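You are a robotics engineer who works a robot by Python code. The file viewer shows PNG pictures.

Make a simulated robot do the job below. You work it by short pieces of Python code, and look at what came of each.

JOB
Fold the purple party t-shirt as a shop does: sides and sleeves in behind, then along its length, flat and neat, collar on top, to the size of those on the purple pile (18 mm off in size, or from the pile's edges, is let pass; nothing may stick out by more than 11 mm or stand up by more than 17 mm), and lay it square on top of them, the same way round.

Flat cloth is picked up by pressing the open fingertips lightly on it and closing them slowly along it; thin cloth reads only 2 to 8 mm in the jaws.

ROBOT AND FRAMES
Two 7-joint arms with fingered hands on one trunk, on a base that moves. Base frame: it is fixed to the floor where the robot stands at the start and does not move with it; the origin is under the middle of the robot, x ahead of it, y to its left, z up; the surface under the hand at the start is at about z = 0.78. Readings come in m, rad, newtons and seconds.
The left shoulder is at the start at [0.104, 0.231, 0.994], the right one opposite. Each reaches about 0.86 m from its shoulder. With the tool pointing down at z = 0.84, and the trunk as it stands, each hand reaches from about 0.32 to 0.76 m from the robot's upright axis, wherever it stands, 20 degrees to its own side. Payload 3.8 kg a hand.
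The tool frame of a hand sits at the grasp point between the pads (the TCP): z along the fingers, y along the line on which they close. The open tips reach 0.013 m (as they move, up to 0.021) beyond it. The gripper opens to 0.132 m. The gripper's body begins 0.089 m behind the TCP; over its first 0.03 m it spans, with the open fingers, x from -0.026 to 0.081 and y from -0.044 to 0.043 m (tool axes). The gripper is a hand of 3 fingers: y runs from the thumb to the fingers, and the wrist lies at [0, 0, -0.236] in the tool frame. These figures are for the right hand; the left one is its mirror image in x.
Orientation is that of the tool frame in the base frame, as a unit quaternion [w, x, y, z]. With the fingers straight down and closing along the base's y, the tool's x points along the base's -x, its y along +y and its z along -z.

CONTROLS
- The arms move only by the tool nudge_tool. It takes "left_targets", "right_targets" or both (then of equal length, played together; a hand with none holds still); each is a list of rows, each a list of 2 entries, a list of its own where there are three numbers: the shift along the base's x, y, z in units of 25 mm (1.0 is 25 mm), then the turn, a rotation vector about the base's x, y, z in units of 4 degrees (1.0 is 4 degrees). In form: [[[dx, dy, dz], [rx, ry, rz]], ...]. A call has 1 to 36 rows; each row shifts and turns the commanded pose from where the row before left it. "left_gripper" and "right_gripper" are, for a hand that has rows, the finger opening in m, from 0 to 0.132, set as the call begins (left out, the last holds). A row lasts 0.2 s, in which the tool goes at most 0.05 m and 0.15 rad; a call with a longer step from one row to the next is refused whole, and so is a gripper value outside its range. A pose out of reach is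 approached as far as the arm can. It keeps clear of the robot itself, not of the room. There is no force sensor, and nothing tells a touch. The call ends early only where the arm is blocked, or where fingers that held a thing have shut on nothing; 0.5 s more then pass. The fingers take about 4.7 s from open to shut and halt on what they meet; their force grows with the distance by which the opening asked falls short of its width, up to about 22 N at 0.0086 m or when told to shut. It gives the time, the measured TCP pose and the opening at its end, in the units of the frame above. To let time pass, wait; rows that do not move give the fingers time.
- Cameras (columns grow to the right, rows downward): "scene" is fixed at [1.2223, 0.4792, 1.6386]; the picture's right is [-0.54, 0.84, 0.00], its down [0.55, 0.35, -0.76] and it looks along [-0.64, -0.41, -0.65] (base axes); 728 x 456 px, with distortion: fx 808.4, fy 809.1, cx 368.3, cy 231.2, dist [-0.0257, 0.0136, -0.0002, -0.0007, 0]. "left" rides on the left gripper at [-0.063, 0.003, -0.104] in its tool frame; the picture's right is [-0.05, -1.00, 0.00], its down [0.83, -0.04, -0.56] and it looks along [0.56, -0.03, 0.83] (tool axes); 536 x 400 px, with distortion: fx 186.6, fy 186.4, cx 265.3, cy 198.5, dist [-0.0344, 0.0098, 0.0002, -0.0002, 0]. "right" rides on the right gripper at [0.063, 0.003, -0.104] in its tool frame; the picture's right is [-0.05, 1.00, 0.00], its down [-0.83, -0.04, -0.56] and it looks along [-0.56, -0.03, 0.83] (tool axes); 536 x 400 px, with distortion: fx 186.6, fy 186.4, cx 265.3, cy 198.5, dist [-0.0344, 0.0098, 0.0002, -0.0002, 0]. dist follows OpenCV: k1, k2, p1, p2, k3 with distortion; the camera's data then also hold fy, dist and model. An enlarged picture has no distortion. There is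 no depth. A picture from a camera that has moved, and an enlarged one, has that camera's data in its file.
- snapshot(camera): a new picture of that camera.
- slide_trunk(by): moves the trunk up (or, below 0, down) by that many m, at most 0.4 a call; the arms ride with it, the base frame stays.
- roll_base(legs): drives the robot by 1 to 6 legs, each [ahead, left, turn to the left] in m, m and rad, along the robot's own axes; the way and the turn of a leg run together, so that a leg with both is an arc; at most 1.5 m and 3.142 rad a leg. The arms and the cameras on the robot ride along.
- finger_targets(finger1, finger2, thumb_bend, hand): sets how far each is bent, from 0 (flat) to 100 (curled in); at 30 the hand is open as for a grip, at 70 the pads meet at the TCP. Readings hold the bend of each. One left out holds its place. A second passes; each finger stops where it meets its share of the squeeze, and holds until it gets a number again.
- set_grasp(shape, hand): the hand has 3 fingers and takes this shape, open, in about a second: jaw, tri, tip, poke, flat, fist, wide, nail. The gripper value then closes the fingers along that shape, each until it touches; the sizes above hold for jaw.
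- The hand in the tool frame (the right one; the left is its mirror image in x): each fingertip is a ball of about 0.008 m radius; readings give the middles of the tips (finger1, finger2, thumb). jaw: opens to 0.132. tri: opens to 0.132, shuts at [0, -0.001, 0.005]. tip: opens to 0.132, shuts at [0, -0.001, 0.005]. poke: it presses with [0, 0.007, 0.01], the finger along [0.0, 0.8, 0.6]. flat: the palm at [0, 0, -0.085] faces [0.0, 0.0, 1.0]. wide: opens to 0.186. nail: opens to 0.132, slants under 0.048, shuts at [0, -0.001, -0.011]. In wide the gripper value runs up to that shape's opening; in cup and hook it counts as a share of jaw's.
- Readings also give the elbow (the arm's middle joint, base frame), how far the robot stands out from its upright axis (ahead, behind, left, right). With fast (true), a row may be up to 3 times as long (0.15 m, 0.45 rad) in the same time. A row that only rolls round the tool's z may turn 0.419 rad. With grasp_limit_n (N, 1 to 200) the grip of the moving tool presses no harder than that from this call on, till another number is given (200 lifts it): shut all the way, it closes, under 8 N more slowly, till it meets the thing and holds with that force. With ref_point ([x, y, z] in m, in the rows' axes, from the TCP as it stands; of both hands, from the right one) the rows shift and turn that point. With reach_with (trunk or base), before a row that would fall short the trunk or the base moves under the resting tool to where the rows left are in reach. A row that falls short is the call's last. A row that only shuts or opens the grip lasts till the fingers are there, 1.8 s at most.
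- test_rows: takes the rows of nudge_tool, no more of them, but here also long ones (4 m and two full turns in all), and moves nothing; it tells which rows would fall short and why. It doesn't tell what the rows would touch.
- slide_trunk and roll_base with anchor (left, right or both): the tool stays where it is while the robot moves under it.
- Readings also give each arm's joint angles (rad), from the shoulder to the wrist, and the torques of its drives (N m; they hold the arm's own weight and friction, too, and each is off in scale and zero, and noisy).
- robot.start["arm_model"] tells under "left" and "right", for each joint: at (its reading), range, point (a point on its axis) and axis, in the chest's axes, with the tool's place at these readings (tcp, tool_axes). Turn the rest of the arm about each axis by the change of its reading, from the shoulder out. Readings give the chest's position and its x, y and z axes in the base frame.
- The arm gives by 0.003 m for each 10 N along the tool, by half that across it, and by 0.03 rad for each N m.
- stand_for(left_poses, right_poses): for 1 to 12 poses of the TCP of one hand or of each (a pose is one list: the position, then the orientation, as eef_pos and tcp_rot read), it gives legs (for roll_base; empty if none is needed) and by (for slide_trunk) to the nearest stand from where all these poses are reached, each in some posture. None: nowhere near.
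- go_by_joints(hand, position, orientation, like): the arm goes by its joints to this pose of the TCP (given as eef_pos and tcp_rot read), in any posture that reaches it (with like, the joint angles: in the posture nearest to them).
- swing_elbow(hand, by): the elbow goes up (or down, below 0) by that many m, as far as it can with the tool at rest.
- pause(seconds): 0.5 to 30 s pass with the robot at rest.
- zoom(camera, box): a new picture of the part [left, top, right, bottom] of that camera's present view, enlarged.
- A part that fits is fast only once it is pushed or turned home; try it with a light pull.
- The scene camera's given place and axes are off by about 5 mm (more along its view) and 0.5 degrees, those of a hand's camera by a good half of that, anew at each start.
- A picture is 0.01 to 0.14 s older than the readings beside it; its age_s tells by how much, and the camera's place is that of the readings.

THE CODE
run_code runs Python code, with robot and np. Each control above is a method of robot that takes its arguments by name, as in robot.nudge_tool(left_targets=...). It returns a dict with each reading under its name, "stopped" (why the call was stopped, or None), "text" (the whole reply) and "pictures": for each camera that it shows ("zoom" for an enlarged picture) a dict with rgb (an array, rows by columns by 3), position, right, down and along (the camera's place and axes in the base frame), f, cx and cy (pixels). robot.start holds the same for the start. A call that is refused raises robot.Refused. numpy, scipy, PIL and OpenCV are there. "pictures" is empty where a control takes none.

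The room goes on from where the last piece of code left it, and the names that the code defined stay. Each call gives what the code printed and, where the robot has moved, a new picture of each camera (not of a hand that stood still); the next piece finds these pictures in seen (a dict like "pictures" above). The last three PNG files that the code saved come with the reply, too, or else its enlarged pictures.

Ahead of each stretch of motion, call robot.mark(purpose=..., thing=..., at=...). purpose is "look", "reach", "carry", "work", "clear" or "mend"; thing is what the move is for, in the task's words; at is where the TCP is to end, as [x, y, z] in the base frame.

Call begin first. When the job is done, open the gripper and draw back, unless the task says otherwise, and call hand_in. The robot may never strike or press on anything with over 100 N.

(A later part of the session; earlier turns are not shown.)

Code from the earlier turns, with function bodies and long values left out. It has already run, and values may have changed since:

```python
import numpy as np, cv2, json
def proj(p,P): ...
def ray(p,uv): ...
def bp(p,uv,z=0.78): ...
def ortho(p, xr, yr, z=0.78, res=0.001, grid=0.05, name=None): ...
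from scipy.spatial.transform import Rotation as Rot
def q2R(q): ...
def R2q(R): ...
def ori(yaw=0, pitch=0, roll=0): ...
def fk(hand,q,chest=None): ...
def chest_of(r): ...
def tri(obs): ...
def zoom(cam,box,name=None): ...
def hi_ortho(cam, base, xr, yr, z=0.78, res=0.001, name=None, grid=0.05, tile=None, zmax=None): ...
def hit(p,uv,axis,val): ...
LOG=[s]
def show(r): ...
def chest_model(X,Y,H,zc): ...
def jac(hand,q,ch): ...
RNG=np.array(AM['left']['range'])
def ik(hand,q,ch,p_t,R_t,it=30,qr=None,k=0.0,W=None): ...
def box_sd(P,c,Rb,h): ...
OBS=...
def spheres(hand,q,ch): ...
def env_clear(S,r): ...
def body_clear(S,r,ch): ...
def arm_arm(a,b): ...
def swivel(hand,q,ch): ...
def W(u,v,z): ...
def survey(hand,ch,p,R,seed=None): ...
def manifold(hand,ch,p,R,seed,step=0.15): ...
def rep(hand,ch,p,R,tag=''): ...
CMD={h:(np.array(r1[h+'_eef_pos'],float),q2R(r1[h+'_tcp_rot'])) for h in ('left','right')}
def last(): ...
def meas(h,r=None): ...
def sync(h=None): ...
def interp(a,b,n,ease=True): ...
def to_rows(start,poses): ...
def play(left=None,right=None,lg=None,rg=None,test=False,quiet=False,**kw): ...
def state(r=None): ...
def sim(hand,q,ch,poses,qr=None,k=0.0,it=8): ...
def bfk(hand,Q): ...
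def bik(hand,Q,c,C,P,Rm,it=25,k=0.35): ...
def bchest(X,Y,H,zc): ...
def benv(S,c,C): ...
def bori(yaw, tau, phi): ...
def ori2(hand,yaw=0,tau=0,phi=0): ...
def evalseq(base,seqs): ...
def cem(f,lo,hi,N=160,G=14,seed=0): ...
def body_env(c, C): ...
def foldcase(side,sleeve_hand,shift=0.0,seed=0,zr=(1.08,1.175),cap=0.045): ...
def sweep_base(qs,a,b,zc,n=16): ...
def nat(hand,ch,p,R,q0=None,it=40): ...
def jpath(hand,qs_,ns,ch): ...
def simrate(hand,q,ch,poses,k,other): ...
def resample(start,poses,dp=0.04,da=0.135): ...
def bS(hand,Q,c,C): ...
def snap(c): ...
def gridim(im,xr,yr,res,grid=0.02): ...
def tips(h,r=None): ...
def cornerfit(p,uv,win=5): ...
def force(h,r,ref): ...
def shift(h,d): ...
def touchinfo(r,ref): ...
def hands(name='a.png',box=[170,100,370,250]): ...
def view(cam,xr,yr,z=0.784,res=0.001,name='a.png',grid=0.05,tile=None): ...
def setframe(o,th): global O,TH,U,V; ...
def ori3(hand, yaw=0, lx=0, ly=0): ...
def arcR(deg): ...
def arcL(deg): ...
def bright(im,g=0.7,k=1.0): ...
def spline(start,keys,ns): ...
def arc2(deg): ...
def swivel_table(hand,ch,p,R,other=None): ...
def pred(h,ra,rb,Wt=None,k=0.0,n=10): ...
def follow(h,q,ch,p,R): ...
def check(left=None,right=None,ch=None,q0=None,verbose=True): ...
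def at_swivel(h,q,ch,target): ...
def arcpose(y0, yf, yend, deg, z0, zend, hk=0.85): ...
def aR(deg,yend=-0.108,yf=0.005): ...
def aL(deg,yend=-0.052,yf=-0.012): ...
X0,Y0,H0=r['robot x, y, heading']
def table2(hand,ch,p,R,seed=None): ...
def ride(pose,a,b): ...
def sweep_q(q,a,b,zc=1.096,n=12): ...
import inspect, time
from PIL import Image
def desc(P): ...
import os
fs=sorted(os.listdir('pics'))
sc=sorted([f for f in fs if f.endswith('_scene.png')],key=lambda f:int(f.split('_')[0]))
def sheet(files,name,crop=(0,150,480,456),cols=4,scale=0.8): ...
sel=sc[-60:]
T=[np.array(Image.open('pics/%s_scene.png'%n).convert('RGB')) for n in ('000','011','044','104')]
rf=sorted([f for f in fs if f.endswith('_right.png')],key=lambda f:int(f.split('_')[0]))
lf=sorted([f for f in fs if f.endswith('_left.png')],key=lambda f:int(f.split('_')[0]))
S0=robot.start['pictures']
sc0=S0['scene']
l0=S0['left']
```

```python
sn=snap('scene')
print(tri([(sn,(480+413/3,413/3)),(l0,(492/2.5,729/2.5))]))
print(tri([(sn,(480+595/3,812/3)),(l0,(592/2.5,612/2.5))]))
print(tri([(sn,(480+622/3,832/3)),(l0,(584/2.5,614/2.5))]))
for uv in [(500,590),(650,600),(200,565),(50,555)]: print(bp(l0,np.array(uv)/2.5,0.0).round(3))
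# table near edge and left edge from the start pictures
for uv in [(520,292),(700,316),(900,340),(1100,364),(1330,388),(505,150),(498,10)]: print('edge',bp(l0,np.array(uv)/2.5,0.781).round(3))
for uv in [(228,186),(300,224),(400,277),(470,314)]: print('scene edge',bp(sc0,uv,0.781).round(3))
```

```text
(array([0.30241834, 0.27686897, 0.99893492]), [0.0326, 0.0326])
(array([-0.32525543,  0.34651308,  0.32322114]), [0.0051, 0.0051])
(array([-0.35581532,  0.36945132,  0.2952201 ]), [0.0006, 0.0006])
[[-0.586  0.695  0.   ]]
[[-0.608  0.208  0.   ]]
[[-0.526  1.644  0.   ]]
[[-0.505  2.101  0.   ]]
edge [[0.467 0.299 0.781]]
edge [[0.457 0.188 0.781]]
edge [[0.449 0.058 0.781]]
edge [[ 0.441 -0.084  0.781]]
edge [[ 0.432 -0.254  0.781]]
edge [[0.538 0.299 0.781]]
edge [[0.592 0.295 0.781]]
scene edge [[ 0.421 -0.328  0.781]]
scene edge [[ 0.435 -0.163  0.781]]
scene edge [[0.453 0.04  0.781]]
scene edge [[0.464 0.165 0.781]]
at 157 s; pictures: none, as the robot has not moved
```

```python
OBS['shelf']=(np.array([-0.48,0.7,1.0]),np.eye(3),np.array([0.15,0.6,1.0]))
YW={'left':90,'right':-90}
yc=0.05
for st_ in [(0.0,0.08,0,1.096),(0.0,0.12,0,1.096),(0.03,0.12,0,1.096),(0.03,0.12,0,1.17)]:
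    ch_=chest_model(*st_); print(st_)
    for tag_,x_,z_,lx_ in [('grip',0.435,0.787,60),('grip45',0.435,0.787,45),('apex',0.47,1.03,20),('mid',0.58,0.93,0),('end',0.68,0.82,-10)]:
        print(' ',tag_)
        for h,sg in (('left',1),('right',-1)):
            table2(h,ch_,(x_,yc+sg*0.062,z_),ori3(h,YW[h],lx_,0))
```

```text
(0.0, 0.08, 0, 1.096)
  grip
   left j4 2.26 106:0.011(j7 2.4) 111:0.010(j7 2.5) 117:0.015(j7 2.6) 123:0.022(j7 2.7) 128:0.022(j7 2.8) 134:0.022(j7 2.8) 141:0.022(j7 2.9) 141:0.022(j7 2.9)
   right j4 2.38 128:0.036(j7 2.7) 133:0.036(j7 2.8) 139:0.036(j7 2.9) 145:0.036(j7 3.0) 145:0.036(j7 3.0)
  grip45
   left j4 2.29 85:0.037(j7 2.0) 96:0.020(j7 2.2) 106:0.010(j7 2.3) 118:0.014(j7 2.5) 130:0.040(j7 2.6) 142:0.040(j7 2.8) 154:0.040(j7 2.9) 154:0.040(j7 2.9)
   right j4 2.42 87:-0.033(j7 1.9) 96:-0.011(j7 2.1) 106:0.023(j7 2.2) 117:0.053(j7 2.4) 128:0.053(j7 2.6) 140:0.053(j7 2.7) 152:0.053(j7 2.9) 158:0.053(j7 3.0)
  apex
   left j4 1.96 141:0.113(j7 1.4) 131:0.113(j7 1.5) 122:0.113(j7 1.5) 113:0.113(j7 1.6) 103:0.113(j7 1.6) 93:0.084(j7 1.6) 83:0.046(j7 1.6)
   right j4 2.07 85:0.015(j7 1.5) 95:0.005(j7 1.5) 103:0.003(j7 1.5) 111:0.007(j7 1.5) 119:0.015(j7 1.4) 127:0.029(j7 1.4) 136:0.048(j7 1.4) 136:0.048(j7 1.4)
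  mid
   left j4 1.23 165:0.094(j7 0.6) 155:0.106(j7 0.7) 144:0.106(j7 0.8) 133:0.090(j7 0.9) 123:0.069(j7 0.9) 112:0.048(j7 1.0) 101:0.026(j7 1.0) 90:0.005(j7 1.0)
   right j4 1.35 159:0.093(j7 0.5) 149:0.092(j7 0.7) 139:0.091(j7 0.8) 129:0.089(j7 0.8) 119:0.088(j7 0.9) 109:0.080(j7 0.9) 99:0.072(j7 1.0) 88:0.054(j7 1.0)
  end
   left unreachable
   right unreachable
(0.0, 0.12, 0, 1.096)
  grip
   left j4 2.16 99:0.018(j7 2.3) 105:0.014(j7 2.4) 110:0.014(j7 2.5) 116:0.018(j7 2.6) 122:0.020(j7 2.7) 127:0.020(j7 2.7) 134:0.020(j7 2.8) 140:0.020(j7 2.9) 146:0.020(j7 3.0) 146:0.020(j7 3.0)
   right j4 2.44 144:0.052(j7 2.9) 150:0.052(j7 3.0) 150:0.052(j7 3.0)
  grip45
   left j4 2.18 83:0.032(j7 2.0) 94:0.017(j7 2.2) 106:0.009(j7 2.3) 117:0.016(j7 2.5) 129:0.038(j7 2.6) 142:0.038(j7 2.7) 155:0.037(j7 2.9) 161:0.026(j7 3.0)
   right j4 2.49 96:-0.028(j7 2.0) 101:-0.011(j7 2.1) 106:0.008(j7 2.1) 110:0.027(j7 2.2) 115:0.048(j7 2.3) 120:0.066(j7 2.4) 125:0.066(j7 2.5) 131:0.066(j7 2.5) 136:0.066(j7 2.6) 142:0.066(j7 2.7) 148:0.066(j7 2.8) 154:0.066(j7 2.9) 154:0.066(j7 2.9)
  apex
   left j4 1.87 146:0.113(j7 1.4) 136:0.113(j7 1.5) 126:0.113(j7 1.6) 116:0.113(j7 1.6) 106:0.113(j7 1.6) 96:0.085(j7 1.6) 85:0.046(j7 1.6)
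   right j4 2.12 84:0.016(j7 1.4) 92:0.009(j7 1.4) 100:0.007(j7 1.4) 107:0.010(j7 1.4) 114:0.017(j7 1.4) 121:0.028(j7 1.4) 129:0.044(j7 1.3) 129:0.044(j7 1.3)
  mid
   left j4 1.12 163:0.083(j7 0.6) 153:0.096(j7 0.7) 142:0.094(j7 0.8) 131:0.076(j7 0.9) 120:0.057(j7 1.0) 108:0.037(j7 1.0) 97:0.016(j7 1.0) 85:-0.002(j7 1.0)
   right j4 1.40 156:0.125(j7 0.5) 146:0.124(j7 0.6) 136:0.123(j7 0.7) 126:0.109(j7 0.8) 117:0.094(j7 0.9) 107:0.085(j7 0.9) 97:0.081(j7 0.9) 87:0.062(j7 0.9)
  end
   left unreachable
   right unreachable
(0.03, 0.12, 0, 1.096)
  grip
   left j4 2.20 106:-0.008(j7 2.5) 111:-0.008(j7 2.6) 117:-0.008(j7 2.7) 123:-0.008(j7 2.8) 129:-0.008(j7 2.8) 135:-0.008(j7 2.9) 141:-0.008(j7 3.0) 141:-0.008(j7 3.0)
   right j4 2.50 137:0.028(j7 2.9) 143:0.028(j7 3.0) 143:0.028(j7 3.0)
  grip45
   left j4 2.24 88:-0.006(j7 2.1) 99:-0.018(j7 2.3) 110:-0.021(j7 2.5) 122:0.010(j7 2.6) 134:0.010(j7 2.8) 147:0.010(j7 2.9) 153:0.010(j7 3.0)
   right unreachable
  apex
   left j4 1.97 141:0.113(j7 1.5) 136:0.113(j7 1.6) 131:0.113(j7 1.6) 127:0.113(j7 1.6) 122:0.113(j7 1.7) 117:0.113(j7 1.7) 112:0.113(j7 1.7) 107:0.113(j7 1.7) 102:0.095(j7 1.7) 96:0.073(j7 1.7) 91:0.051(j7 1.7) 86:0.029(j7 1.7) 80:0.008(j7 1.7) 80:0.008(j7 1.7)
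   right j4 2.22 84:0.018(j7 1.5) 93:0.006(j7 1.5) 100:0.003(j7 1.5) 107:0.005(j7 1.5) 114:0.011(j7 1.5) 121:0.021(j7 1.4) 128:0.036(j7 1.4) 128:0.036(j7 1.4)
  mid
   left j4 1.29 166:0.080(j7 0.6) 156:0.095(j7 0.8) 146:0.105(j7 0.9) 135:0.089(j7 1.0) 124:0.069(j7 1.0) 114:0.048(j7 1.1) 102:0.021(j7 1.1) 91:-0.007(j7 1.2)
   right j4 1.55 153:0.118(j7 0.6) 144:0.117(j7 0.7) 134:0.113(j7 0.8) 125:0.095(j7 0.9) 115:0.082(j7 1.0) 106:0.075(j7 1.0) 97:0.072(j7 1.0) 87:0.057(j7 1.0)
  end
   left unreachable
   right j4 0.43 88:0.097(j7 0.4) 106:0.097(j7 0.4) 124:0.097(j7 0.4) 142:0.097(j7 0.3) 160:0.097(j7 0.2) 160:0.097(j7 0.2)
(0.03, 0.12, 0, 1.17)
  grip
   left j4 1.98 106:0.018(j7 2.5) 111:0.021(j7 2.6) 117:0.028(j7 2.7) 123:0.028(j7 2.8) 129:0.028(j7 2.8) 135:0.028(j7 2.9) 142:0.024(j7 3.0) 142:0.024(j7 3.0)
   right unreachable
  grip45
   left j4 2.05 88:0.025(j7 2.1) 94:0.016(j7 2.2) 100:0.009(j7 2.3) 106:0.004(j7 2.4) 112:0.009(j7 2.5) 118:0.023(j7 2.6) 124:0.040(j7 2.6) 131:0.040(j7 2.7) 137:0.040(j7 2.8) 143:0.040(j7 2.9) 150:0.034(j7 3.0) 150:0.034(j7 3.0)
   right j4 2.32 141:0.066(j7 2.8) 147:0.066(j7 2.9) 153:0.066(j7 3.0) 153:0.066(j7 3.0)
  apex
   left j4 1.99 84:0.057(j7 1.7) 95:0.099(j7 1.7) 105:0.113(j7 1.7) 116:0.113(j7 1.7) 126:0.113(j7 1.7) 136:0.113(j7 1.7) 147:0.113(j7 1.7) 157:0.103(j7 1.6) 166:0.086(j7 1.4) 166:0.086(j7 1.4)
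   right j4 2.25 81:0.012(j7 1.5) 90:0.003(j7 1.5) 98:0.002(j7 1.5) 105:0.006(j7 1.5) 113:0.014(j7 1.6) 120:0.027(j7 1.6) 128:0.046(j7 1.5) 137:0.071(j7 1.5) 147:0.103(j7 1.5) 152:0.121(j7 1.5)
  mid
   left j4 1.21 80:0.004(j7 1.1) 98:0.040(j7 1.1) 115:0.073(j7 1.1) 131:0.101(j7 1.0) 147:0.103(j7 0.8) 163:0.084(j7 0.7) 167:0.077(j7 0.6)
   right j4 1.48 157:0.136(j7 0.6) 143:0.145(j7 0.8) 128:0.112(j7 0.9) 114:0.089(j7 1.0) 99:0.077(j7 1.0) 84:0.075(j7 1.0)
  end
   left unreachable
   right unreachable
at 157 s; pictures: none, as the robot has not moved
```

```python
SG={'left':1,'right':-1}
def ori4(h,lx,inw=0,yaw=0):
    # closing axis in the x-z plane; lx: lean toward +x; inw: fingers angled inward about the closing axis; yaw: about z
    return Rot.from_euler('z',yaw,degrees=True)*Rot.from_euler('y',-lx,degrees=True)*Rot.from_euler('x',-SG[h]*inw,degrees=True)*ori2(h,YW[h])
print(ori4('left',55,20).as_matrix().round(2)); print(ori4('right',55,20).as_matrix().round(2))
def jm(q): return float(np.minimum(q-RNG[:,0],RNG[:,1]-q).min())
def rng(h,ch,p,R,cl=0.025,jl=0.08):
    rows=survey(h,ch,np.array(p),R)
    if not rows: return 'unreach'
    ok=[x for x in rows if min(x[1][0],x[2]+0.01)>=cl and jm(x[4])>=jl and x[4][5]<1.85]
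    if not ok: 
        b=max(rows,key=lambda x:min(x[1][0],x[2]+0.01,jm(x[4])*0.3)); return 'none(best sw%.0f %s body %.3f q%s)'%(b[0],b[1],b[2],b[4].round(1))
    b=ok[len(ok)//2]
    return 'sw %.0f..%.0f mid %s body %.3f q%s'%(min(x[0] for x in ok),max(x[0] for x in ok),b[1],b[2],b[4].round(1))
t0=time.time()
for st_,yc in [((0.0,0.10,0,1.096),0.10),((0.0,0.10,0,1.096),0.07),((0.0,0.14,0,1.096),0.12)]:
    ch_=chest_model(*st_); print(st_,yc)
    for lx_,inw in [(45,0),(45,15),(45,25),(55,15),(55,25),(65,25)]:
        print(' ',lx_,inw)
        for h in ('left','right'):
            print('     ',h,rng(h,ch_,(0.44,yc+SG[h]*0.062,0.787),ori4(h,lx_,inw)))
print(time.time()-t0)
```

```text
[[-0.28 -0.57  0.77]
 [-0.94  0.   -0.34]
 [ 0.2  -0.82 -0.54]]
[[ 0.28 -0.57  0.77]
 [-0.94 -0.    0.34]
 [-0.2  -0.82 -0.54]]
(0.0, 0.1, 0, 1.096) 0.1
  45 0
      left sw 89..151 mid (0.032, 'lid6') body 0.050 q[ 2.2  0.6 -2.1  2.3 -2.6  1.5  2.6]
      right sw 94..151 mid (0.065, 'table16') body 0.050 q[ 2.1  0.6 -2.1  2.3 -2.6  1.5  2.5]
  45 15
      left unreach
      right unreach
  45 25
      left unreach
      right unreach
  55 15
      left unreach
      right unreach
  55 25
      left unreach
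      right unreach
  65 25
      left none(best sw-28 (0.059, 'table17') body -0.058 q[ 0.  -0.3 -0.2  2.3 -2.8  0.9 -0.5])
      right none(best sw-28 (0.043, 'table17') body -0.058 q[ 0.  -0.3 -0.2  2.3 -2.8  0.9 -0.5])
(0.0, 0.1, 0, 1.096) 0.07
  45 0
      left sw 83..152 mid (0.058, 'lid6') body 0.045 q[ 2.3  0.4 -2.2  2.3 -2.5  1.4  2.7]
      right sw 104..148 mid (0.064, 'table16') body 0.058 q[ 2.1  0.7 -2.1  2.4 -2.6  1.5  2.5]
  45 15
      left unreach
      right unreach
  45 25
      left unreach
      right none(best sw32 (0.019, 'door6') body 0.115 q[ 0.4  0.5 -0.4  2.4 -2.8  1.3  0.6])
  55 15
      left unreach
      right unreach
  55 25
      left unreach
      right none(best sw-23 (0.043, 'table17') body -0.050 q[ 0.2 -0.3 -0.   2.4 -2.9  1.3 -0.4])
  65 25
      left unreach
      right none(best sw-9 (0.042, 'table17') body -0.003 q[ 0.1 -0.  -0.2  2.4 -2.8  0.9 -0.2])
(0.0, 0.14, 0, 1.096) 0.12
  45 0
      left sw 86..148 mid (0.025, 'lid6') body 0.046 q[ 2.2  0.5 -2.1  2.3 -2.5  1.5  2.5]
      right sw 92..153 mid (0.066, 'table16') body 0.055 q[ 2.1  0.6 -2.1  2.4 -2.6  1.5  2.5]
  45 15
      left unreach
      right unreach
  45 25
      left unreach
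      right none(best sw37 (0.045, 'door6') body 0.114 q[ 0.5  0.6 -0.5  2.4 -2.8  1.3  0.8])
  55 15
      left unreach
      right unreach
  55 25
      left unreach
      right unreach
  65 25
      left unreach
      right none(best sw-11 (0.044, 'table17') body -0.007 q[ 0.1 -0.1 -0.2  2.4 -2.9  0.9 -0.2])
2.0772202014923096
at 157 s; pictures: none, as the robot has not moved
```

```python
view('scene',(0.42,0.82),(-0.24,0.06),z=0.786,res=0.0005,name='a.png',grid=0.05)
view('right',(0.42,0.92),(-0.24,0.06),z=0.788,res=0.0005,name='b.png',grid=0.05)
view('left',(0.78,1.30),(-0.30,0.06),z=0.785,res=0.0005,name='c.png',grid=0.05)
```

```text
at 157 s; pictures: a.png, b.png, c.png
```

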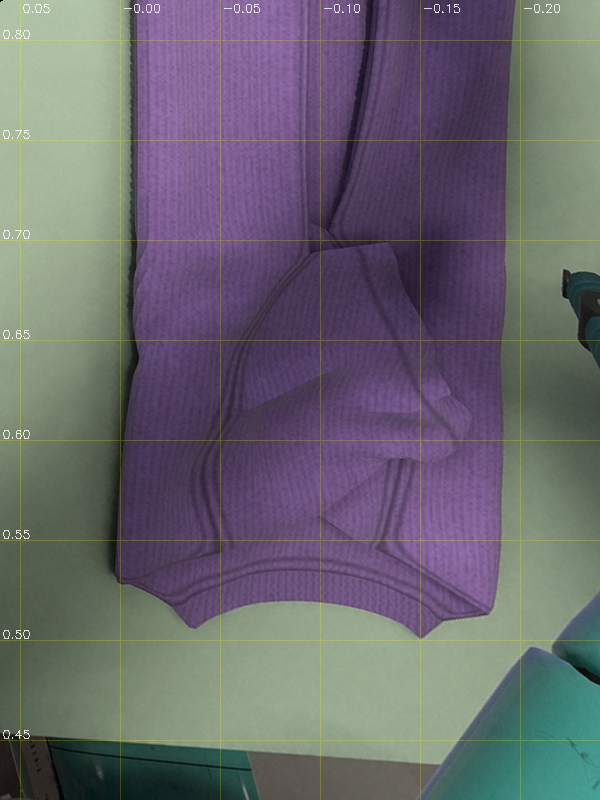

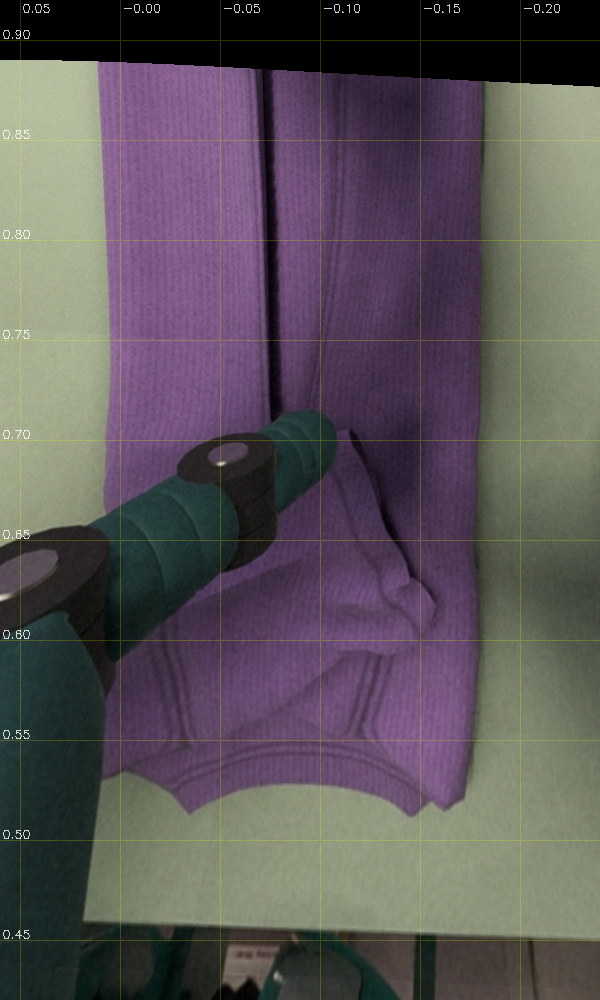

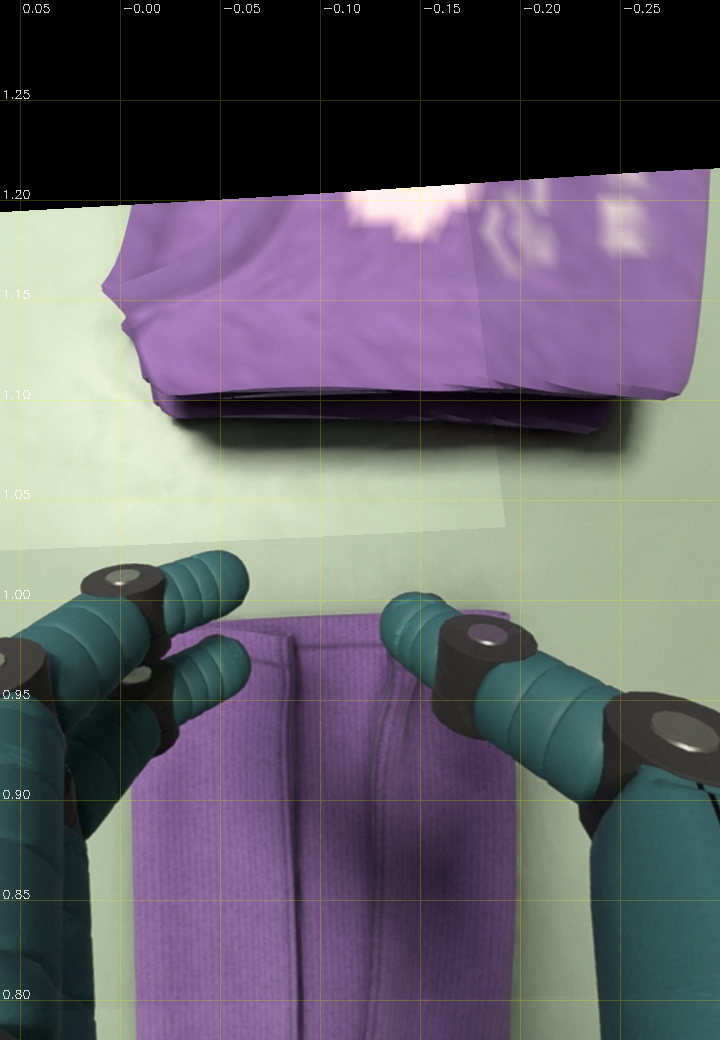

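```python
from scipy.interpolate import PchipInterpolator
def curve(keys,ns):
    # keys: rows of numbers; ns: rows between keys -> smooth samples (without the first key)
    t=np.r_[0,np.cumsum(ns)]; return PchipInterpolator(t,np.array(keys,float))(np.arange(1,t[-1]+1))
def pair(samples,yc,half,dy=0):
    return {h:[(np.array([s[0],yc+SG[h]*half+(dy if h=='right' else 0),s[1]]),ori4(h,s[2])) for s in samples] for h in ('left','right')}
def qnow(): return {h:np.array(last()[h+'_joint angles']) for h in ('left','right')}
def run_sim(yc=0.08,Y=0.10,swl=150,swr=150,zt=0.88,lean_t=30,xa=0.52,Xf=0.11,verbose=True):
    ch=chest_of(last()); q=qnow()
    q['left']=at_swivel('left',q['left'],ch,swl); q['right']=at_swivel('right',q['right'],ch,swr)
    a={'left':(np.array([0.945,-0.108,0.80]),ori3('left',0,2,0)),'right':(np.array([0.765,-0.095,0.803]),ori3('right',0,2,0))}
    print('reach'); q=check(interp(CMD['left'],a['left'],8),interp(CMD['right'],a['right'],8),ch,q)
    d=np.array([-0.11,yc+0.094,0]); b={h:(a[h][0]+d,a[h][1]) for h in a}
    print('drag'); q=check(interp(a['left'],b['left'],10),interp(a['right'],b['right'],10),ch,q)
    Sa=(X0,Y0,H0); Sb=(0.0,Y,0.0)
    pre={h:(np.array([0.41,yc+SG[h]*0.066,zt]),ori4(h,lean_t)) for h in a}
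    c={h:ride(pre[h],Sb,Sa) for h in a}
    P={h:interp(b[h],(b[h][0]+[0,0,0.04],b[h][1]),2)+interp((b[h][0]+[0,0,0.04],b[h][1]),c[h],14) for h in a}
    print('travel pose'); q=check(P['left'],P['right'],ch,q)
    sweep_q(q,Sa,Sb); chb=chest_model(*Sb,1.096)
    P=pair(curve([(0.41,zt,lean_t),(0.395,0.80,45),(0.44,0.79,48)],[5,4]),yc,0.066)
    print('grip'); q=check(P['left'],P['right'],chb,q)
    P=pair(curve([(0.44,0.79,48),(0.455,0.87,45),(xa-0.03,0.96,28),(xa,1.01,10)],[4,4,4]),yc,0.066)
    print('lift'); q=check(P['left'],P['right'],chb,q)
    return q
q=run_sim()
```

```text
reach
clear {'left': (0.035, 'lid0@6'), 'right': (0.051, 'door0@0')} arm-arm (0.005, 7) body (0.046, 7) ikerr {'left': 0.0, 'right': 0.0} step [0.021 0.054] 
  q end [ 2.1   0.02 -2.17  0.33 -0.74  1.3  -0.91] 140 [ 2.62  0.53 -2.47  1.93 -0.96  0.51 -0.37] 157
drag
clear {'left': (0.036, 'lid0@0'), 'right': (0.051, 'door0@0')} arm-arm (0.023, 0) body (0.024, 9) ikerr {'left': 0.0, 'right': 0.0} step [0.026 0.   ] 
  q end [ 2.48  0.65 -2.42  1.71 -0.94  0.66 -0.53] 150 [ 2.76  0.09 -2.2   1.83 -0.8   0.52 -0.01] 160
travel pose
clear {'left': (0.039, 'lid0@0'), 'right': (0.05, 'door0@10')} arm-arm (0.023, 9) body (0.031, 0) ikerr {'left': 0.0, 'right': 0.0} step [0.02  0.147] 
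  q end [ 2.8   0.55 -2.26  2.37 -1.98  0.82  2.45] 152 [ 2.83  0.64 -2.38  2.47 -2.12  0.78  2.49] 154
  roll: left (0.043, 'lid0') right (0.032, 'lever0')
grip
clear {'left': (0.071, 'table16@8'), 'right': (0.066, 'table16@8')} arm-arm (0.039, 1) body (0.001, 4) ikerr {'left': 0.0, 'right': 0.0022} step [0.021 0.064] 
  q end [ 2.48  0.22 -2.37  2.3  -2.46  1.28  2.95] 153 [ 2.43  0.33 -2.44  2.38 -2.59  1.34  2.95] 153
lift
clear {'left': (0.069, 'lid17@10'), 'right': (0.079, 'table16@0')} arm-arm (0.04, 0) body (0.038, 0) ikerr {'left': 0.0, 'right': 0.0} step [0.026 0.09 ] 
  q end [ 2.79  0.78 -2.17  1.68 -0.89  1.07  1.07] 141 [ 2.82  0.87 -2.23  1.74 -0.91  1.05  1.02] 140
at 157 s; pictures: none, as the robot has not moved
```

```python
for swl,swr,yc,Y in [(140,130,0.08,0.10),(135,120,0.08,0.11)]:
    print('=====',swl,swr,yc,Y)
    q=run_sim(yc=yc,Y=Y,swl=swl,swr=swr,zt=0.88,lean_t=30,xa=0.48)
    Sb=(0.0,Y,0.0); Sc=(0.11,Y-0.0,0.0); sweep_q(q,Sb,Sc); chc=chest_model(*Sc,1.096)
    P=pair(curve([(0.59,1.01,10),(0.64,0.93,-3),(0.70,0.84,-12),(0.71,0.815,-15)],[4,4,3]),yc,0.066)
    print('lay'); q=check(P['left'],P['right'],chc,q)
print(robot.swing_elbow.__doc__)
r=last(); ch=chest_of(r)
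for h,sw in (('left',140),('right',130)):
    q_=at_swivel(h,np.array(r[h+'_joint angles']),ch,sw); print(h,fk(h,q_,ch)[2][3]-fk(h,np.array(r[h+'_joint angles']),ch)[2][3])
```

```text
===== 140 130 0.08 0.1
reach
clear {'left': (0.035, 'lid0@5'), 'right': (0.051, 'door0@0')} arm-arm (0.006, 7) body (0.048, 7) ikerr {'left': 0.0, 'right': 0.0} step [0.021 0.054] 
  q end [ 2.08  0.03 -1.99  0.33 -0.92  1.32 -0.88] 130 [ 2.39  0.74 -2.15  1.94 -1.33  0.81 -0.14] 135
drag
clear {'left': (0.028, 'lidhandle3@9'), 'right': (0.051, 'door0@0')} arm-arm (0.026, 0) body (0.069, 0) ikerr {'left': 0.0, 'right': 0.0} step [0.026 0.   ] 
  q end [ 2.37  0.75 -2.23  1.72 -1.16  0.81 -0.41] 138 [ 2.48  0.25 -1.95  1.84 -1.27  0.84  0.29] 135
travel pose
clear {'left': (0.029, 'lidhandle3@0'), 'right': (0.051, 'door0@0')} arm-arm (0.023, 9) body (0.049, 15) ikerr {'left': 0.0, 'right': 0.0} step [0.02  0.147] 
  q end [ 2.79  0.56 -2.24  2.38 -1.98  0.84  2.44] 151 [ 2.72  0.74 -2.26  2.47 -2.08  0.92  2.39] 144
  roll: left (0.043, 'lid0') right (0.031, 'lever0')
grip
clear {'left': (0.071, 'table16@8'), 'right': (0.066, 'table16@8')} arm-arm (0.039, 1) body (0.001, 4) ikerr {'left': 0.0, 'right': 0.0022} step [0.021 0.064] 
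  q end [ 2.47  0.22 -2.37  2.3  -2.46  1.28  2.94] 153 [ 2.43  0.33 -2.44  2.38 -2.59  1.34  2.95] 153
lift
clear {'left': (0.072, 'lid17@11'), 'right': (0.077, 'table16@0')} arm-arm (0.04, 0) body (0.041, 0) ikerr {'left': 0.0, 'right': 0.0} step [0.025 0.09 ] 
  q end [ 2.83  0.83 -2.12  1.83 -0.95  1.06  1.19] 139 [ 2.85  0.94 -2.18  1.9  -0.97  1.05  1.15] 137
  roll: left (0.066, 'lid17') right (0.089, 'door6')
lay
clear {'left': (-0.032, 'lid5@10'), 'right': (0.09, 'lever0@10')} arm-arm (0.04, 0) body (0.101, 10) ikerr {'left': 0.0, 'right': 0.0} step [0.032 0.059] 
  q end [ 2.09  0.34 -2.05  0.59 -0.74  1.49  0.52] 133 [ 2.12  0.46 -2.08  0.74 -0.73  1.43  0.51] 134
===== 135 120 0.08 0.11
reach
clear {'left': (0.035, 'lid0@5'), 'right': (0.051, 'door0@0')} arm-arm (0.007, 7) body (0.049, 7) ikerr {'left': 0.0, 'right': 0.0} step [0.021 0.054] 
  q end [ 2.07  0.04 -1.93  0.33 -0.99  1.33 -0.88] 126 [ 2.24  0.82 -1.96  1.94 -1.45  0.98 -0.1 ] 123
drag
clear {'left': (0.018, 'lidhandle4@9'), 'right': (0.051, 'door0@0')} arm-arm (0.027, 0) body (0.07, 0) ikerr {'left': 0.0, 'right': 0.0} step [0.026 0.   ] 
  q end [ 2.32  0.79 -2.16  1.72 -1.22  0.86 -0.38] 134 [ 2.33  0.31 -1.8   1.84 -1.42  1.02  0.34] 123
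travel pose
clear {'left': (0.021, 'lidhandle3@0'), 'right': (0.051, 'door0@0')} arm-arm (0.023, 9) body (0.047, 15) ikerr {'left': 0.0, 'right': 0.0} step [0.02  0.147] 
  q end [ 2.7   0.6  -2.14  2.35 -1.95  0.95  2.38] 144 [ 2.44  0.93 -1.99  2.5  -2.07  1.2   2.2 ] 126
  roll: left (0.041, 'lid0') right (0.029, 'lever0')
grip
clear {'left': (0.071, 'table16@8'), 'right': (0.066, 'table16@8')} arm-arm (0.035, 1) body (-0.001, 4) ikerr {'left': 0.0, 'right': 0.0081} step [0.021 0.064] 
  q end [ 2.43  0.26 -2.31  2.27 -2.45  1.33  2.87] 147 [ 2.42  0.36 -2.46  2.4  -2.62  1.35  2.95] 153
lift
clear {'left': (0.072, 'lid17@11'), 'right': (0.077, 'table16@0')} arm-arm (0.04, 0) body (0.04, 0) ikerr {'left': 0.0, 'right': 0.0} step [0.025 0.09 ] 
  q end [ 2.8   0.82 -2.08  1.81 -0.96  1.08  1.22] 138 [ 2.86  0.96 -2.19  1.92 -0.98  1.05  1.13] 137
  roll: left (0.066, 'lid17') right (0.09, 'door6')
lay
clear {'left': (-0.036, 'lid5@10'), 'right': (0.09, 'table16@10')} arm-arm (0.04, 0) body (0.096, 10) ikerr {'left': 0.0, 'right': 0.0} step [0.032 0.059] 
  q end [ 2.08  0.31 -2.02  0.53 -0.76  1.51  0.52] 131 [ 2.12  0.49 -2.09  0.77 -0.73  1.42  0.5 ] 135
None
left [-0.01062287 -0.01575921  0.02131136]
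right [-0.02193179  0.04576315  0.09237238]
at 157 s; pictures: none, as the robot has not moved
```

```python
def trace(P,ch,q):
    q=dict(q); w={'left':(9,''),'right':(9,'')}; b=9; em=0; jmin=9
    for i in range(len(P['left'])):
        for h in ('left','right'):
            q[h],e=follow(h,q[h],ch,*P[h][i]); em=max(em,e); S=spheres(h,q[h],ch); w[h]=min(w[h],env_clear(*S)); b=min(b,body_clear(*S,ch)); jmin=min(jmin,jm(q[h]))
    return q,w,b,em,jmin
def sweep2(q,a,b,n=8):
    w={'left':(9,''),'right':(9,'')}
    for t in np.linspace(0,1,n):
        x=np.array(a)+(np.array(b)-np.array(a))*t; ch=chest_model(x[0],x[1],x[2],1.096)
        for h in w: w[h]=min(w[h],env_clear(*spheres(h,q[h],ch)))
    return w
def pairH(samples,yc,half,H):
    out={}
    for h in ('left','right'):
        out[h]=[ride((np.array([s[0]-0.44,SG[h]*half,s[1]]),ori4(h,s[2])),(0,0,0),(0.44,yc,H)) for s in samples]
    return out
QG={'left':np.array([2.3,0.45,-2.2,2.3,-2.5,1.4,2.7]),'right':np.array([2.25,0.5,-2.25,2.38,-2.6,1.4,2.7])}
def foldsim(yc,Y,Hd,dX,xa,le,swl=None,Hs=-2,sw0=146):
    H=np.radians(Hd); Hs=np.radians(Hs); Sb=(0.0,Y,H); chb=chest_model(*Sb,1.096)
    P=pairH([(0.44,0.79,46)],yc,0.066,Hs); q={}
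    for h in P:
        q[h],e=ik(h,QG[h],chb,P[h][0][0],P[h][0][1].as_matrix(),it=30)
        if e>1e-3: return 'grip unreach'
        q[h]=at_swivel(h,q[h],chb,sw0)
    P=pairH(curve([(0.44,0.79,46),(0.455,0.87,43),(xa-0.02,0.96,28),(xa,1.01,10)],[3,3,3]),yc,0.066,Hs)
    q,w1,b1,e1,j1=trace(P,chb,q)
    Sc=(dX*np.cos(Hs),Y+dX*np.sin(Hs),H); w2=sweep2(q,Sb,Sc); chc=chest_model(*Sc,1.096)
    xe=xa+0.19+max(0,dX-0.06)*0.5
    P=pairH(curve([(xa+dX,1.0,10),(0.5*(xa+dX+xe)+0.01,0.92,le/2)],[4]),yc,0.066,Hs); q,w3,b3,e3,j3=trace(P,chc,q)
    if swl: q['left']=at_swivel('left',q['left'],chc,swl)
    P=pairH(curve([(0.5*(xa+dX+xe)+0.01,0.92,le/2),(xe,0.815,le),(xe+0.04,0.81,le+12)],[4,2]),yc,0.066,Hs); q,w4,b4,e4,j4=trace(P,chc,q)
    return 'L %s R %s body %.3f ik %.4f xe %.3f sw %.0f %.0f j4 %.2f'%(min(w1['left'],w2['left'],w3['left'],w4['left']),min(w1['right'],w2['right'],w3['right'],w4['right']),min(b1,b3,b4),max(e1,e3,e4),xe,swivel('left',q['left'],chc),swivel('right',q['right'],chc),q['left'][3])
for yc,Y,Hd in [(0.04,0.06,0),(0.02,0.05,0),(0.04,0.07,-3),(0.02,0.03,2),(0.0,0.04,0),(0.05,0.05,0)]:
    for dX,xa,le,swl in [(0.10,0.49,-10,None),(0.10,0.49,-10,165),(0.14,0.49,-10,165)]:
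        print(yc,Y,Hd,dX,xa,le,swl,foldsim(yc,Y,Hd,dX,xa,le,swl))
```

```text
0.04 0.06 0 0.1 0.49 -10 None L (0.008, 'lid5') R (0.053, 'lever0') body 0.047 ik 0.0000 xe 0.700 sw 138 139 j4 0.87
0.04 0.06 0 0.1 0.49 -10 165 L (0.044, 'lid5') R (0.053, 'lever0') body 0.047 ik 0.0000 xe 0.700 sw 164 139 j4 0.86
0.04 0.06 0 0.14 0.49 -10 165 L (0.044, 'lid4') R (0.053, 'lever0') body 0.047 ik 0.0000 xe 0.720 sw 164 140 j4 1.03
0.02 0.05 0 0.1 0.49 -10 None L (0.019, 'lid5') R (0.038, 'door6') body 0.045 ik 0.0000 xe 0.700 sw 136 139 j4 0.84
0.02 0.05 0 0.1 0.49 -10 165 L (0.055, 'lid5') R (0.038, 'door6') body 0.045 ik 0.0000 xe 0.700 sw 164 139 j4 0.83
0.02 0.05 0 0.14 0.49 -10 165 L (0.052, 'lid4') R (0.037, 'door6') body 0.045 ik 0.0000 xe 0.720 sw 165 140 j4 1.00
0.04 0.07 -3 0.1 0.49 -10 None L (0.004, 'lid5') R (0.057, 'lever0') body 0.045 ik 0.0000 xe 0.700 sw 137 139 j4 0.96
0.04 0.07 -3 0.1 0.49 -10 165 L (0.043, 'lid5') R (0.057, 'lever0') body 0.045 ik 0.0000 xe 0.700 sw 163 139 j4 0.95
0.04 0.07 -3 0.14 0.49 -10 165 L (0.041, 'lid4') R (0.058, 'lever0') body 0.045 ik 0.0000 xe 0.720 sw 163 140 j4 1.10
0.02 0.03 2 0.1 0.49 -10 None L (0.032, 'lid5') R (0.03, 'door6') body 0.047 ik 0.0000 xe 0.700 sw 138 139 j4 0.82
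0.02 0.03 2 0.1 0.49 -10 165 L (0.064, 'lid5') R (0.03, 'door6') body 0.047 ik 0.0000 xe 0.700 sw 164 139 j4 0.81
0.02 0.03 2 0.14 0.49 -10 165 L (0.063, 'lid4') R (0.03, 'door6') body 0.047 ik 0.0000 xe 0.720 sw 165 140 j4 0.98
0.0 0.04 0 0.1 0.49 -10 None L (0.029, 'lid5') R (0.019, 'door6') body 0.044 ik 0.0000 xe 0.700 sw 135 139 j4 0.80
0.0 0.04 0 0.1 0.49 -10 165 L (0.068, 'lid5') R (0.019, 'door6') body 0.044 ik 0.0000 xe 0.700 sw 165 139 j4 0.80
0.0 0.04 0 0.14 0.49 -10 165 L (0.062, 'lid4') R (0.019, 'door6') body 0.044 ik 0.0000 xe 0.720 sw 165 140 j4 0.97
0.05 0.05 0 0.1 0.49 -10 None L (0.01, 'lid5') R (0.044, 'lever0') body 0.044 ik 0.0000 xe 0.700 sw 139 138 j4 0.93
0.05 0.05 0 0.1 0.49 -10 165 L (0.046, 'lid5') R (0.044, 'lever0') body 0.044 ik 0.0000 xe 0.700 sw 163 138 j4 0.92
0.05 0.05 0 0.14 0.49 -10 165 L (0.046, 'lid4') R (0.045, 'lever0') body 0.044 ik 0.0000 xe 0.720 sw 163 139 j4 1.08
at 157 s; pictures: none, as the robot has not moved
```

```python
def run_sim2(yc,Y,swl,swr,zt,lean_t,xt=0.42):
    ch=chest_of(last()); q=qnow()
    if swl: q['left']=at_swivel('left',q['left'],ch,swl)
    q['right']=at_swivel('right',q['right'],ch,swr)
    a={'left':(np.array([0.945,-0.110,0.80]),ori3('left',0,2,0)),'right':(np.array([0.755,-0.090,0.803]),ori3('right',0,-2,0))}
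    print('reach'); q=check(interp(CMD['left'],a['left'],8),interp(CMD['right'],a['right'],8),ch,q)
    d=np.array([-0.107,yc+0.094,0]); b={h:(a[h][0]+d,a[h][1]) for h in a}
    print('drag'); q=check(interp(a['left'],b['left'],10),interp(a['right'],b['right'],10),ch,q)
    Sa=(X0,Y0,H0); Sb=(0.0,Y,0.0)
    pre={h:(np.array([xt,yc+SG[h]*0.066,zt]),ori4(h,lean_t)) for h in a}
    c={h:ride(pre[h],Sb,Sa) for h in a}
    P={h:interp(b[h],(b[h][0]+[0,0,0.04],b[h][1]),2)+interp((b[h][0]+[0,0,0.04],b[h][1]),c[h],14) for h in a}
    print('travel pose'); q=check(P['left'],P['right'],ch,q)
    sweep_q(q,Sa,Sb); Sm=(0.2,Y,0); sweep_q(q,Sa,Sm); sweep_q(q,Sm,Sb); chb=chest_model(*Sb,1.096)
    P=pair(curve([(xt,zt,lean_t),(0.405,0.79,43),(0.44,0.79,46)],[5,4]),yc,0.066)
    print('grip'); q=check(P['left'],P['right'],chb,q)
for swl,swr in [(None,130),(135,140)]:
    print('====',swl,swr); run_sim2(0.03,0.045,swl,swr,0.87,30)
```

```text
==== None 130
reach
clear {'left': (0.034, 'lid0@7'), 'right': (0.051, 'door0@0')} arm-arm (-0.006, 7) body (0.044, 7) ikerr {'left': 0.0, 'right': 0.0} step [0.021 0.054] 
  q end [ 2.03  0.01 -1.75  0.27 -1.17  1.37 -0.89] 115 [ 2.37  0.74 -2.12  1.91 -1.24  0.85 -0.22] 133
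drag
clear {'left': (0.006, 'lidhandle5@9'), 'right': (0.051, 'door0@0')} arm-arm (0.017, 0) body (0.068, 0) ikerr {'left': 0.0, 'right': 0.0} step [0.02 0.  ] 
  q end [ 2.17  0.72 -1.9   1.62 -1.35  1.05 -0.29] 121 [ 2.47  0.37 -2.    1.96 -1.24  0.79  0.23] 136
travel pose
clear {'left': (0.009, 'lidhandle5@0'), 'right': (0.051, 'door0@0')} arm-arm (0.022, 10) body (0.06, 15) ikerr {'left': 0.0, 'right': 0.0} step [0.02  0.149] 
  q end [ 2.39  0.77 -1.9   2.37 -2.03  1.23  2.22] 124 [ 2.68  0.72 -2.26  2.43 -2.1   0.92  2.38] 144
  roll: left (0.033, 'lid2') right (0.022, 'lever0')
  roll: left (0.021, 'lid2') right (0.038, 'lever0')
  roll: left (0.029, 'lidhandle8') right (0.05, 'lever0')
grip
clear {'left': (0.039, 'lid6@7'), 'right': (0.063, 'lever0@3')} arm-arm (0.04, 0) body (0.018, 4) ikerr {'left': 0.0, 'right': 0.0} step [0.022 0.055] 
  q end [ 2.18  0.51 -2.12  2.32 -2.53  1.5   2.57] 127 [ 2.36  0.44 -2.35  2.37 -2.57  1.35  2.8 ] 144
==== 135 140
reach
clear {'left': (0.035, 'lid0@5'), 'right': (0.051, 'door0@0')} arm-arm (-0.007, 7) body (0.043, 7) ikerr {'left': 0.0, 'right': 0.0} step [0.021 0.054] 
  q end [ 2.06  0.01 -1.93  0.27 -0.99  1.35 -0.9 ] 126 [ 2.49  0.65 -2.28  1.9  -1.08  0.71 -0.31] 143
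drag
clear {'left': (0.035, 'lid0@0'), 'right': (0.051, 'door0@0')} arm-arm (0.015, 0) body (0.066, 0) ikerr {'left': 0.0, 'right': 0.0} step [0.02 0.  ] 
  q end [ 2.32  0.65 -2.11  1.62 -1.17  0.89 -0.35] 134 [ 2.62  0.29 -2.14  1.96 -1.04  0.61  0.11] 148
travel pose
clear {'left': (0.037, 'lid1@0'), 'right': (0.05, 'door0@10')} arm-arm (0.022, 10) body (0.06, 15) ikerr {'left': 0.0, 'right': 0.0} step [0.02  0.149] 
  q end [ 2.7   0.6  -2.22  2.36 -2.02  0.9   2.4 ] 146 [ 2.77  0.64 -2.35  2.43 -2.12  0.81  2.46] 151
  roll: left (0.041, 'lid0') right (0.023, 'lever0')
  roll: left (0.041, 'lid0') right (0.039, 'lever0')
  roll: left (0.083, 'lid2') right (0.051, 'lever0')
grip
clear {'left': (0.069, 'table16@8'), 'right': (0.064, 'lever0@3')} arm-arm (0.04, 0) body (0.018, 4) ikerr {'left': 0.0, 'right': 0.0} step [0.022 0.055] 
  q end [ 2.42  0.32 -2.33  2.31 -2.47  1.3   2.85] 147 [ 2.42  0.37 -2.4   2.37 -2.56  1.3   2.89] 150
at 157 s; pictures: none, as the robot has not moved
```

```python
a={'left':(np.array([0.93,-0.109,0.812]),ori3('left',0,2,0)),'right':(np.array([0.76,-0.092,0.818]),ori3('right',0,0,15))}
robot.mark(purpose='reach',thing='purple party t-shirt',at=[0.76,-0.092,0.80])
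r=robot.swing_elbow(hand='right',by=0.105); LOG.append(r); print(r['stopped'])
r=robot.swing_elbow(hand='left',by=0.017); LOG.append(r); print(r['stopped'])
state()
PL,PR=interp(CMD['left'],a['left'],10),interp(CMD['right'],a['right'],10)
q=check(PL,PR)
```

```text
None
None
left sw 135 (0.037, 'lid0') body 0.086 err mm [ 0.  -0.2  0.7] deg [-0.2  0.3 -0.2]
right sw 135 (0.051, 'door0') body 0.177 err mm [ 0.5 -0.6  0.8] deg [-0.3 -0.1 -0.4]
arm-arm 0.092
clear {'left': (0.035, 'lid0@6'), 'right': (0.051, 'door0@0')} arm-arm (0.034, 9) body (0.068, 9) ikerr {'left': 0.0, 'right': 0.0} step [0.016 0.043] 
  q end [ 2.15  0.16 -1.93  0.63 -1.    1.26 -0.73] 127 [ 2.39  0.92 -2.18  2.01 -1.21  0.59 -0.36] 133
at 159 s; pictures: scene
```

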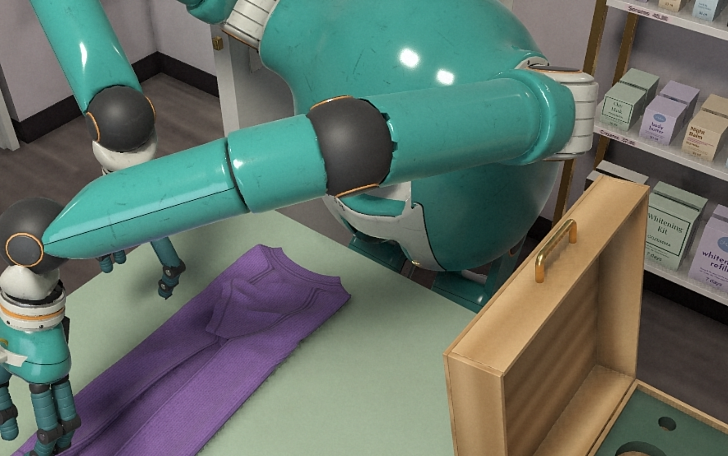

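```python
PL,PR=interp(CMD['left'],a['left'],14),interp(CMD['right'],a['right'],14)
r=play(PL,PR,lg=0.003,rg=0.003); ref=r; state()
for h in ('left','right'): print(h,tips(h).round(4))
```

```text
stopped None t 162.2
left [0.93, -0.1092, 0.8122] [0.014, 0.001, 1.0, 0.001] open 0.0019 bend [69.0, 69.0, 69.0] elbow [0.7071, 0.087, 1.115]
   q [2.131, 0.152, -1.915, 0.604, -1.014, 1.274, -0.744] tau [17.74, 3.64, 3.13, -4.4, -0.09, 0.0, 0.0]
right [0.7607, -0.0928, 0.818] [-0.129, 0.992, -0.003, 0.0] open 0.0141 bend [63.0, 62.0, 69.0] elbow [0.6741, -0.3809, 1.219]
   q [2.295, 0.965, -2.065, 2.011, -1.306, 0.686, -0.297] tau [15.34, 3.42, 5.41, -0.45, 0.14, -0.07, -0.02]
robot x, y, heading [0.3213, -0.0202, -0.026]; stands out [0.7, 0.28, 0.31, 0.43]; chest position [0.3571, -0.02, 1.0969]; chest axes [[0.911, -0.0224, -0.4118], [0.0247, 0.9997, 0.0002], [0.4116, -0.0103, 0.9113]]; trunk travel left (down, up) [-0.396, 0.086]; 
left sw 126 (0.036, 'lid0') body 0.067 err mm [ 0.  -0.2  0.2] deg [ 0.1  0.4 -0.1]
right sw 126 (0.051, 'door0') body 0.178 err mm [ 0.7 -0.8  0. ] deg [-0.2  0.  -0.3]
arm-arm 0.034
left [[ 0.9418 -0.1     0.8067]
 [ 0.9181 -0.1001  0.8048]
 [ 0.9299 -0.1193  0.8086]]
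right [[ 0.7718 -0.1102  0.8074]
 [ 0.7485 -0.1124  0.8075]
 [ 0.7608 -0.081   0.8169]]
at 162 s; pictures: scene, right, left
```

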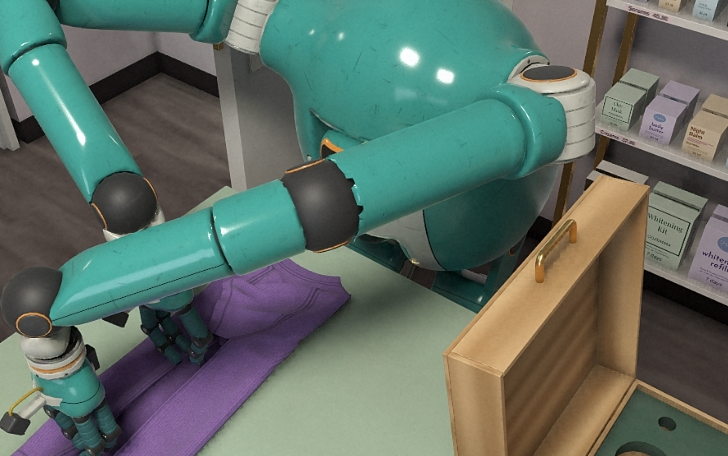

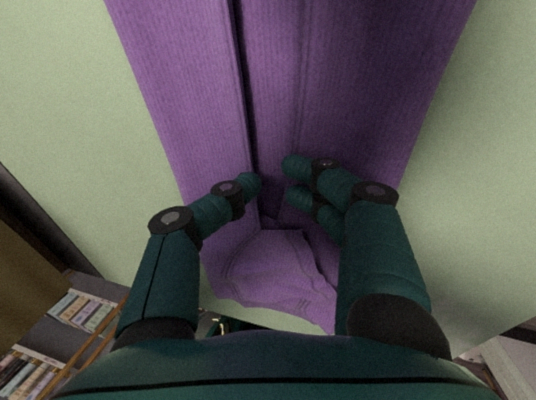

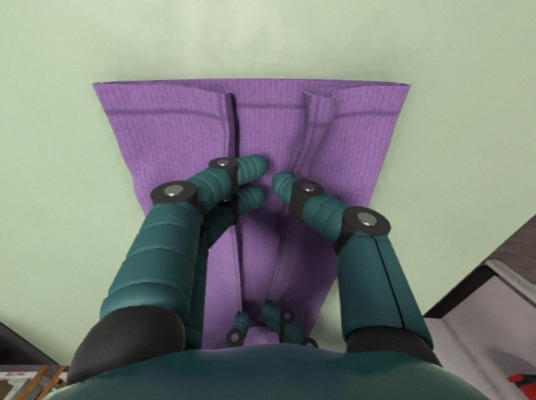

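```python
zoom('left',[180,60,400,220],'a.png')
tl=(CMD['left'][0]+[0,0,-0.0125],ori3('left',0,0,0)); tr=(CMD['right'][0]+[0,0.004,-0.015],CMD['right'][1])
r=play(interp(CMD['left'],tl,3),interp(CMD['right'],tr,3),quiet=True); touchinfo(r,ref); ref=r
for i in range(4):
    dz={h:(0 if force(h,r,ref)[2]>2.5 else -0.0015) for h in ('left','right')}
    if not any(dz.values()): break
    r=play([shift('left',[0,0,dz['left']])],[shift('right',[0,0,dz['right']])],quiet=True); touchinfo(r,ref)
for h in ('left','right'): print(h,tips(h).round(4))
```

```text
left z 0.7998 err [ 0.5 -0.2  0.3] F [-0.3  0.2  0.3] tips z [5.8 7.1 3.6] open 0.0019
   right z 0.8027 err [ 0.5 -0.8 -0.3] F [-1.  -1.9  3.7] tips z [4.2 5.4 4.1] open 0.0038
   left z 0.7991 err [0.6 0.1 1.1] F [ 0.2 -0.1  0.5] tips z [5.8 7.1 3.6] open 0.0019
   right z 0.8016 err [-0.1 -0.7  0.1] F [-0.1  1.3 -1.8] tips z [4.2 5.4 4.1] open 0.004
   left z 0.7973 err [ 0.8 -0.1  0.8] F [ 0.1 -0.   0.7] tips z [5.8 7.1 3.6] open 0.0019
   right z 0.8007 err [ 0.2 -0.4  0.7] F [ 0.5  1.6 -2.9] tips z [4.2 5.4 4.1] open 0.0038
   left z 0.7963 err [0.5 0.1 1.3] F [ 0.2 -0.1  1.4] tips z [5.8 7.1 3.6] open 0.0019
   right z 0.8001 err [ 0.1 -0.9  1.6] F [0.8 0.6 0.2] tips z [5.5 5.3 4.1] open 0.0038
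   left z 0.7954 err [0.5 0.  1.9] F [0.3 0.1 3.3] tips z [5.8 4.5 3.6] open 0.0019
   right z 0.7993 err [ 0.7 -0.6  2.3] F [0.4 0.5 0.9] tips z [5.5 5.3 4.1] open 0.004
left [[ 0.9421 -0.0998  0.7895]
 [ 0.9189 -0.1     0.7909]
 [ 0.9303 -0.1191  0.7918]]
right [[ 0.7731 -0.0959  0.7917]
 [ 0.7487 -0.0963  0.7918]
 [ 0.7608 -0.0768  0.7982]]
at 166 s; pictures: scene, right, left, a.png
```

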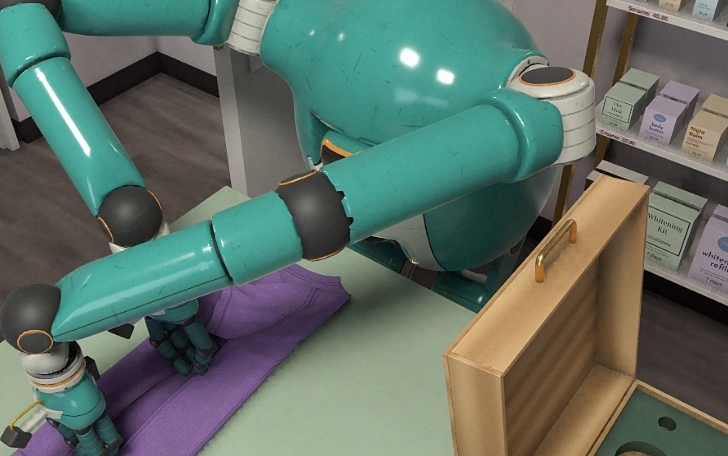

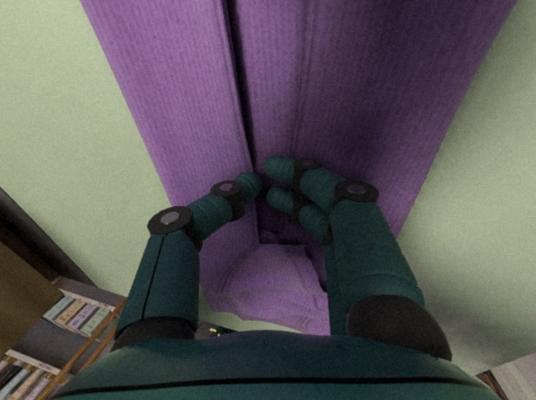

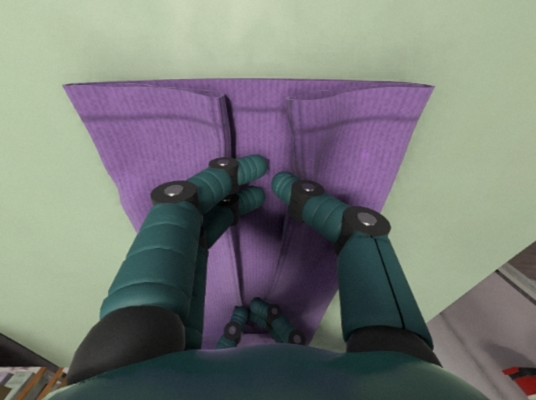

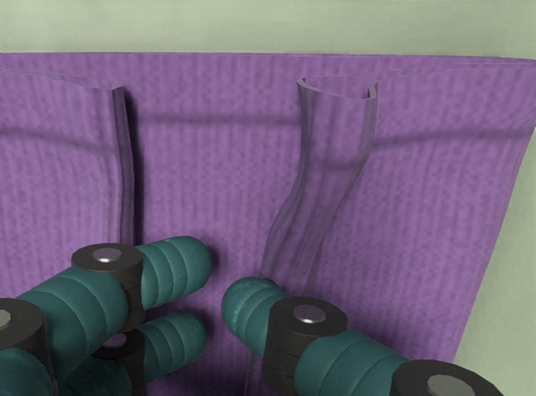

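```python
D=np.array([-0.107,0.123,0.0]); A0={h:CMD[h] for h in ('left','right')}
robot.mark(purpose='work',thing='purple party t-shirt',at=[float(x) for x in A0['right'][0]+D])
def dragto(f,n,dz=(0,0)):
    P={h:interp(CMD[h],(np.r_[(A0[h][0]+f*D)[:2],CMD[h][0][2]+dz[i]],CMD[h][1]),n) for i,h in enumerate(('left','right'))}
    return play(P['left'],P['right'],quiet=True)
r=dragto(0.25,5); touchinfo(r,ref); state()
view('scene',(0.40,0.82),(-0.22,0.14),z=0.786,res=0.0006,name='a.png',grid=0.05)
```

```text
left z 0.796 err [ 0.4 -0.8  2.5] F [ 1.7 -1.6  3.1] tips z [5.5 4.5 3.6] open 0.0029
   right z 0.7996 err [ 1.8 -1.3  2.6] F [ 1.4 -0.1  2.9] tips z [4.7 4.8 4.1] open 0.0044
left sw 129 (0.036, 'lid0') body 0.093 err mm [ 0.4 -0.8  2.5] deg [-0.2  0.  -0.2]
right sw 130 (0.051, 'door0') body 0.164 err mm [ 1.8 -1.3  2.6] deg [-0.3 -0.2 -0.5]
arm-arm 0.036
at 167 s; pictures: scene, right, left, a.png
```

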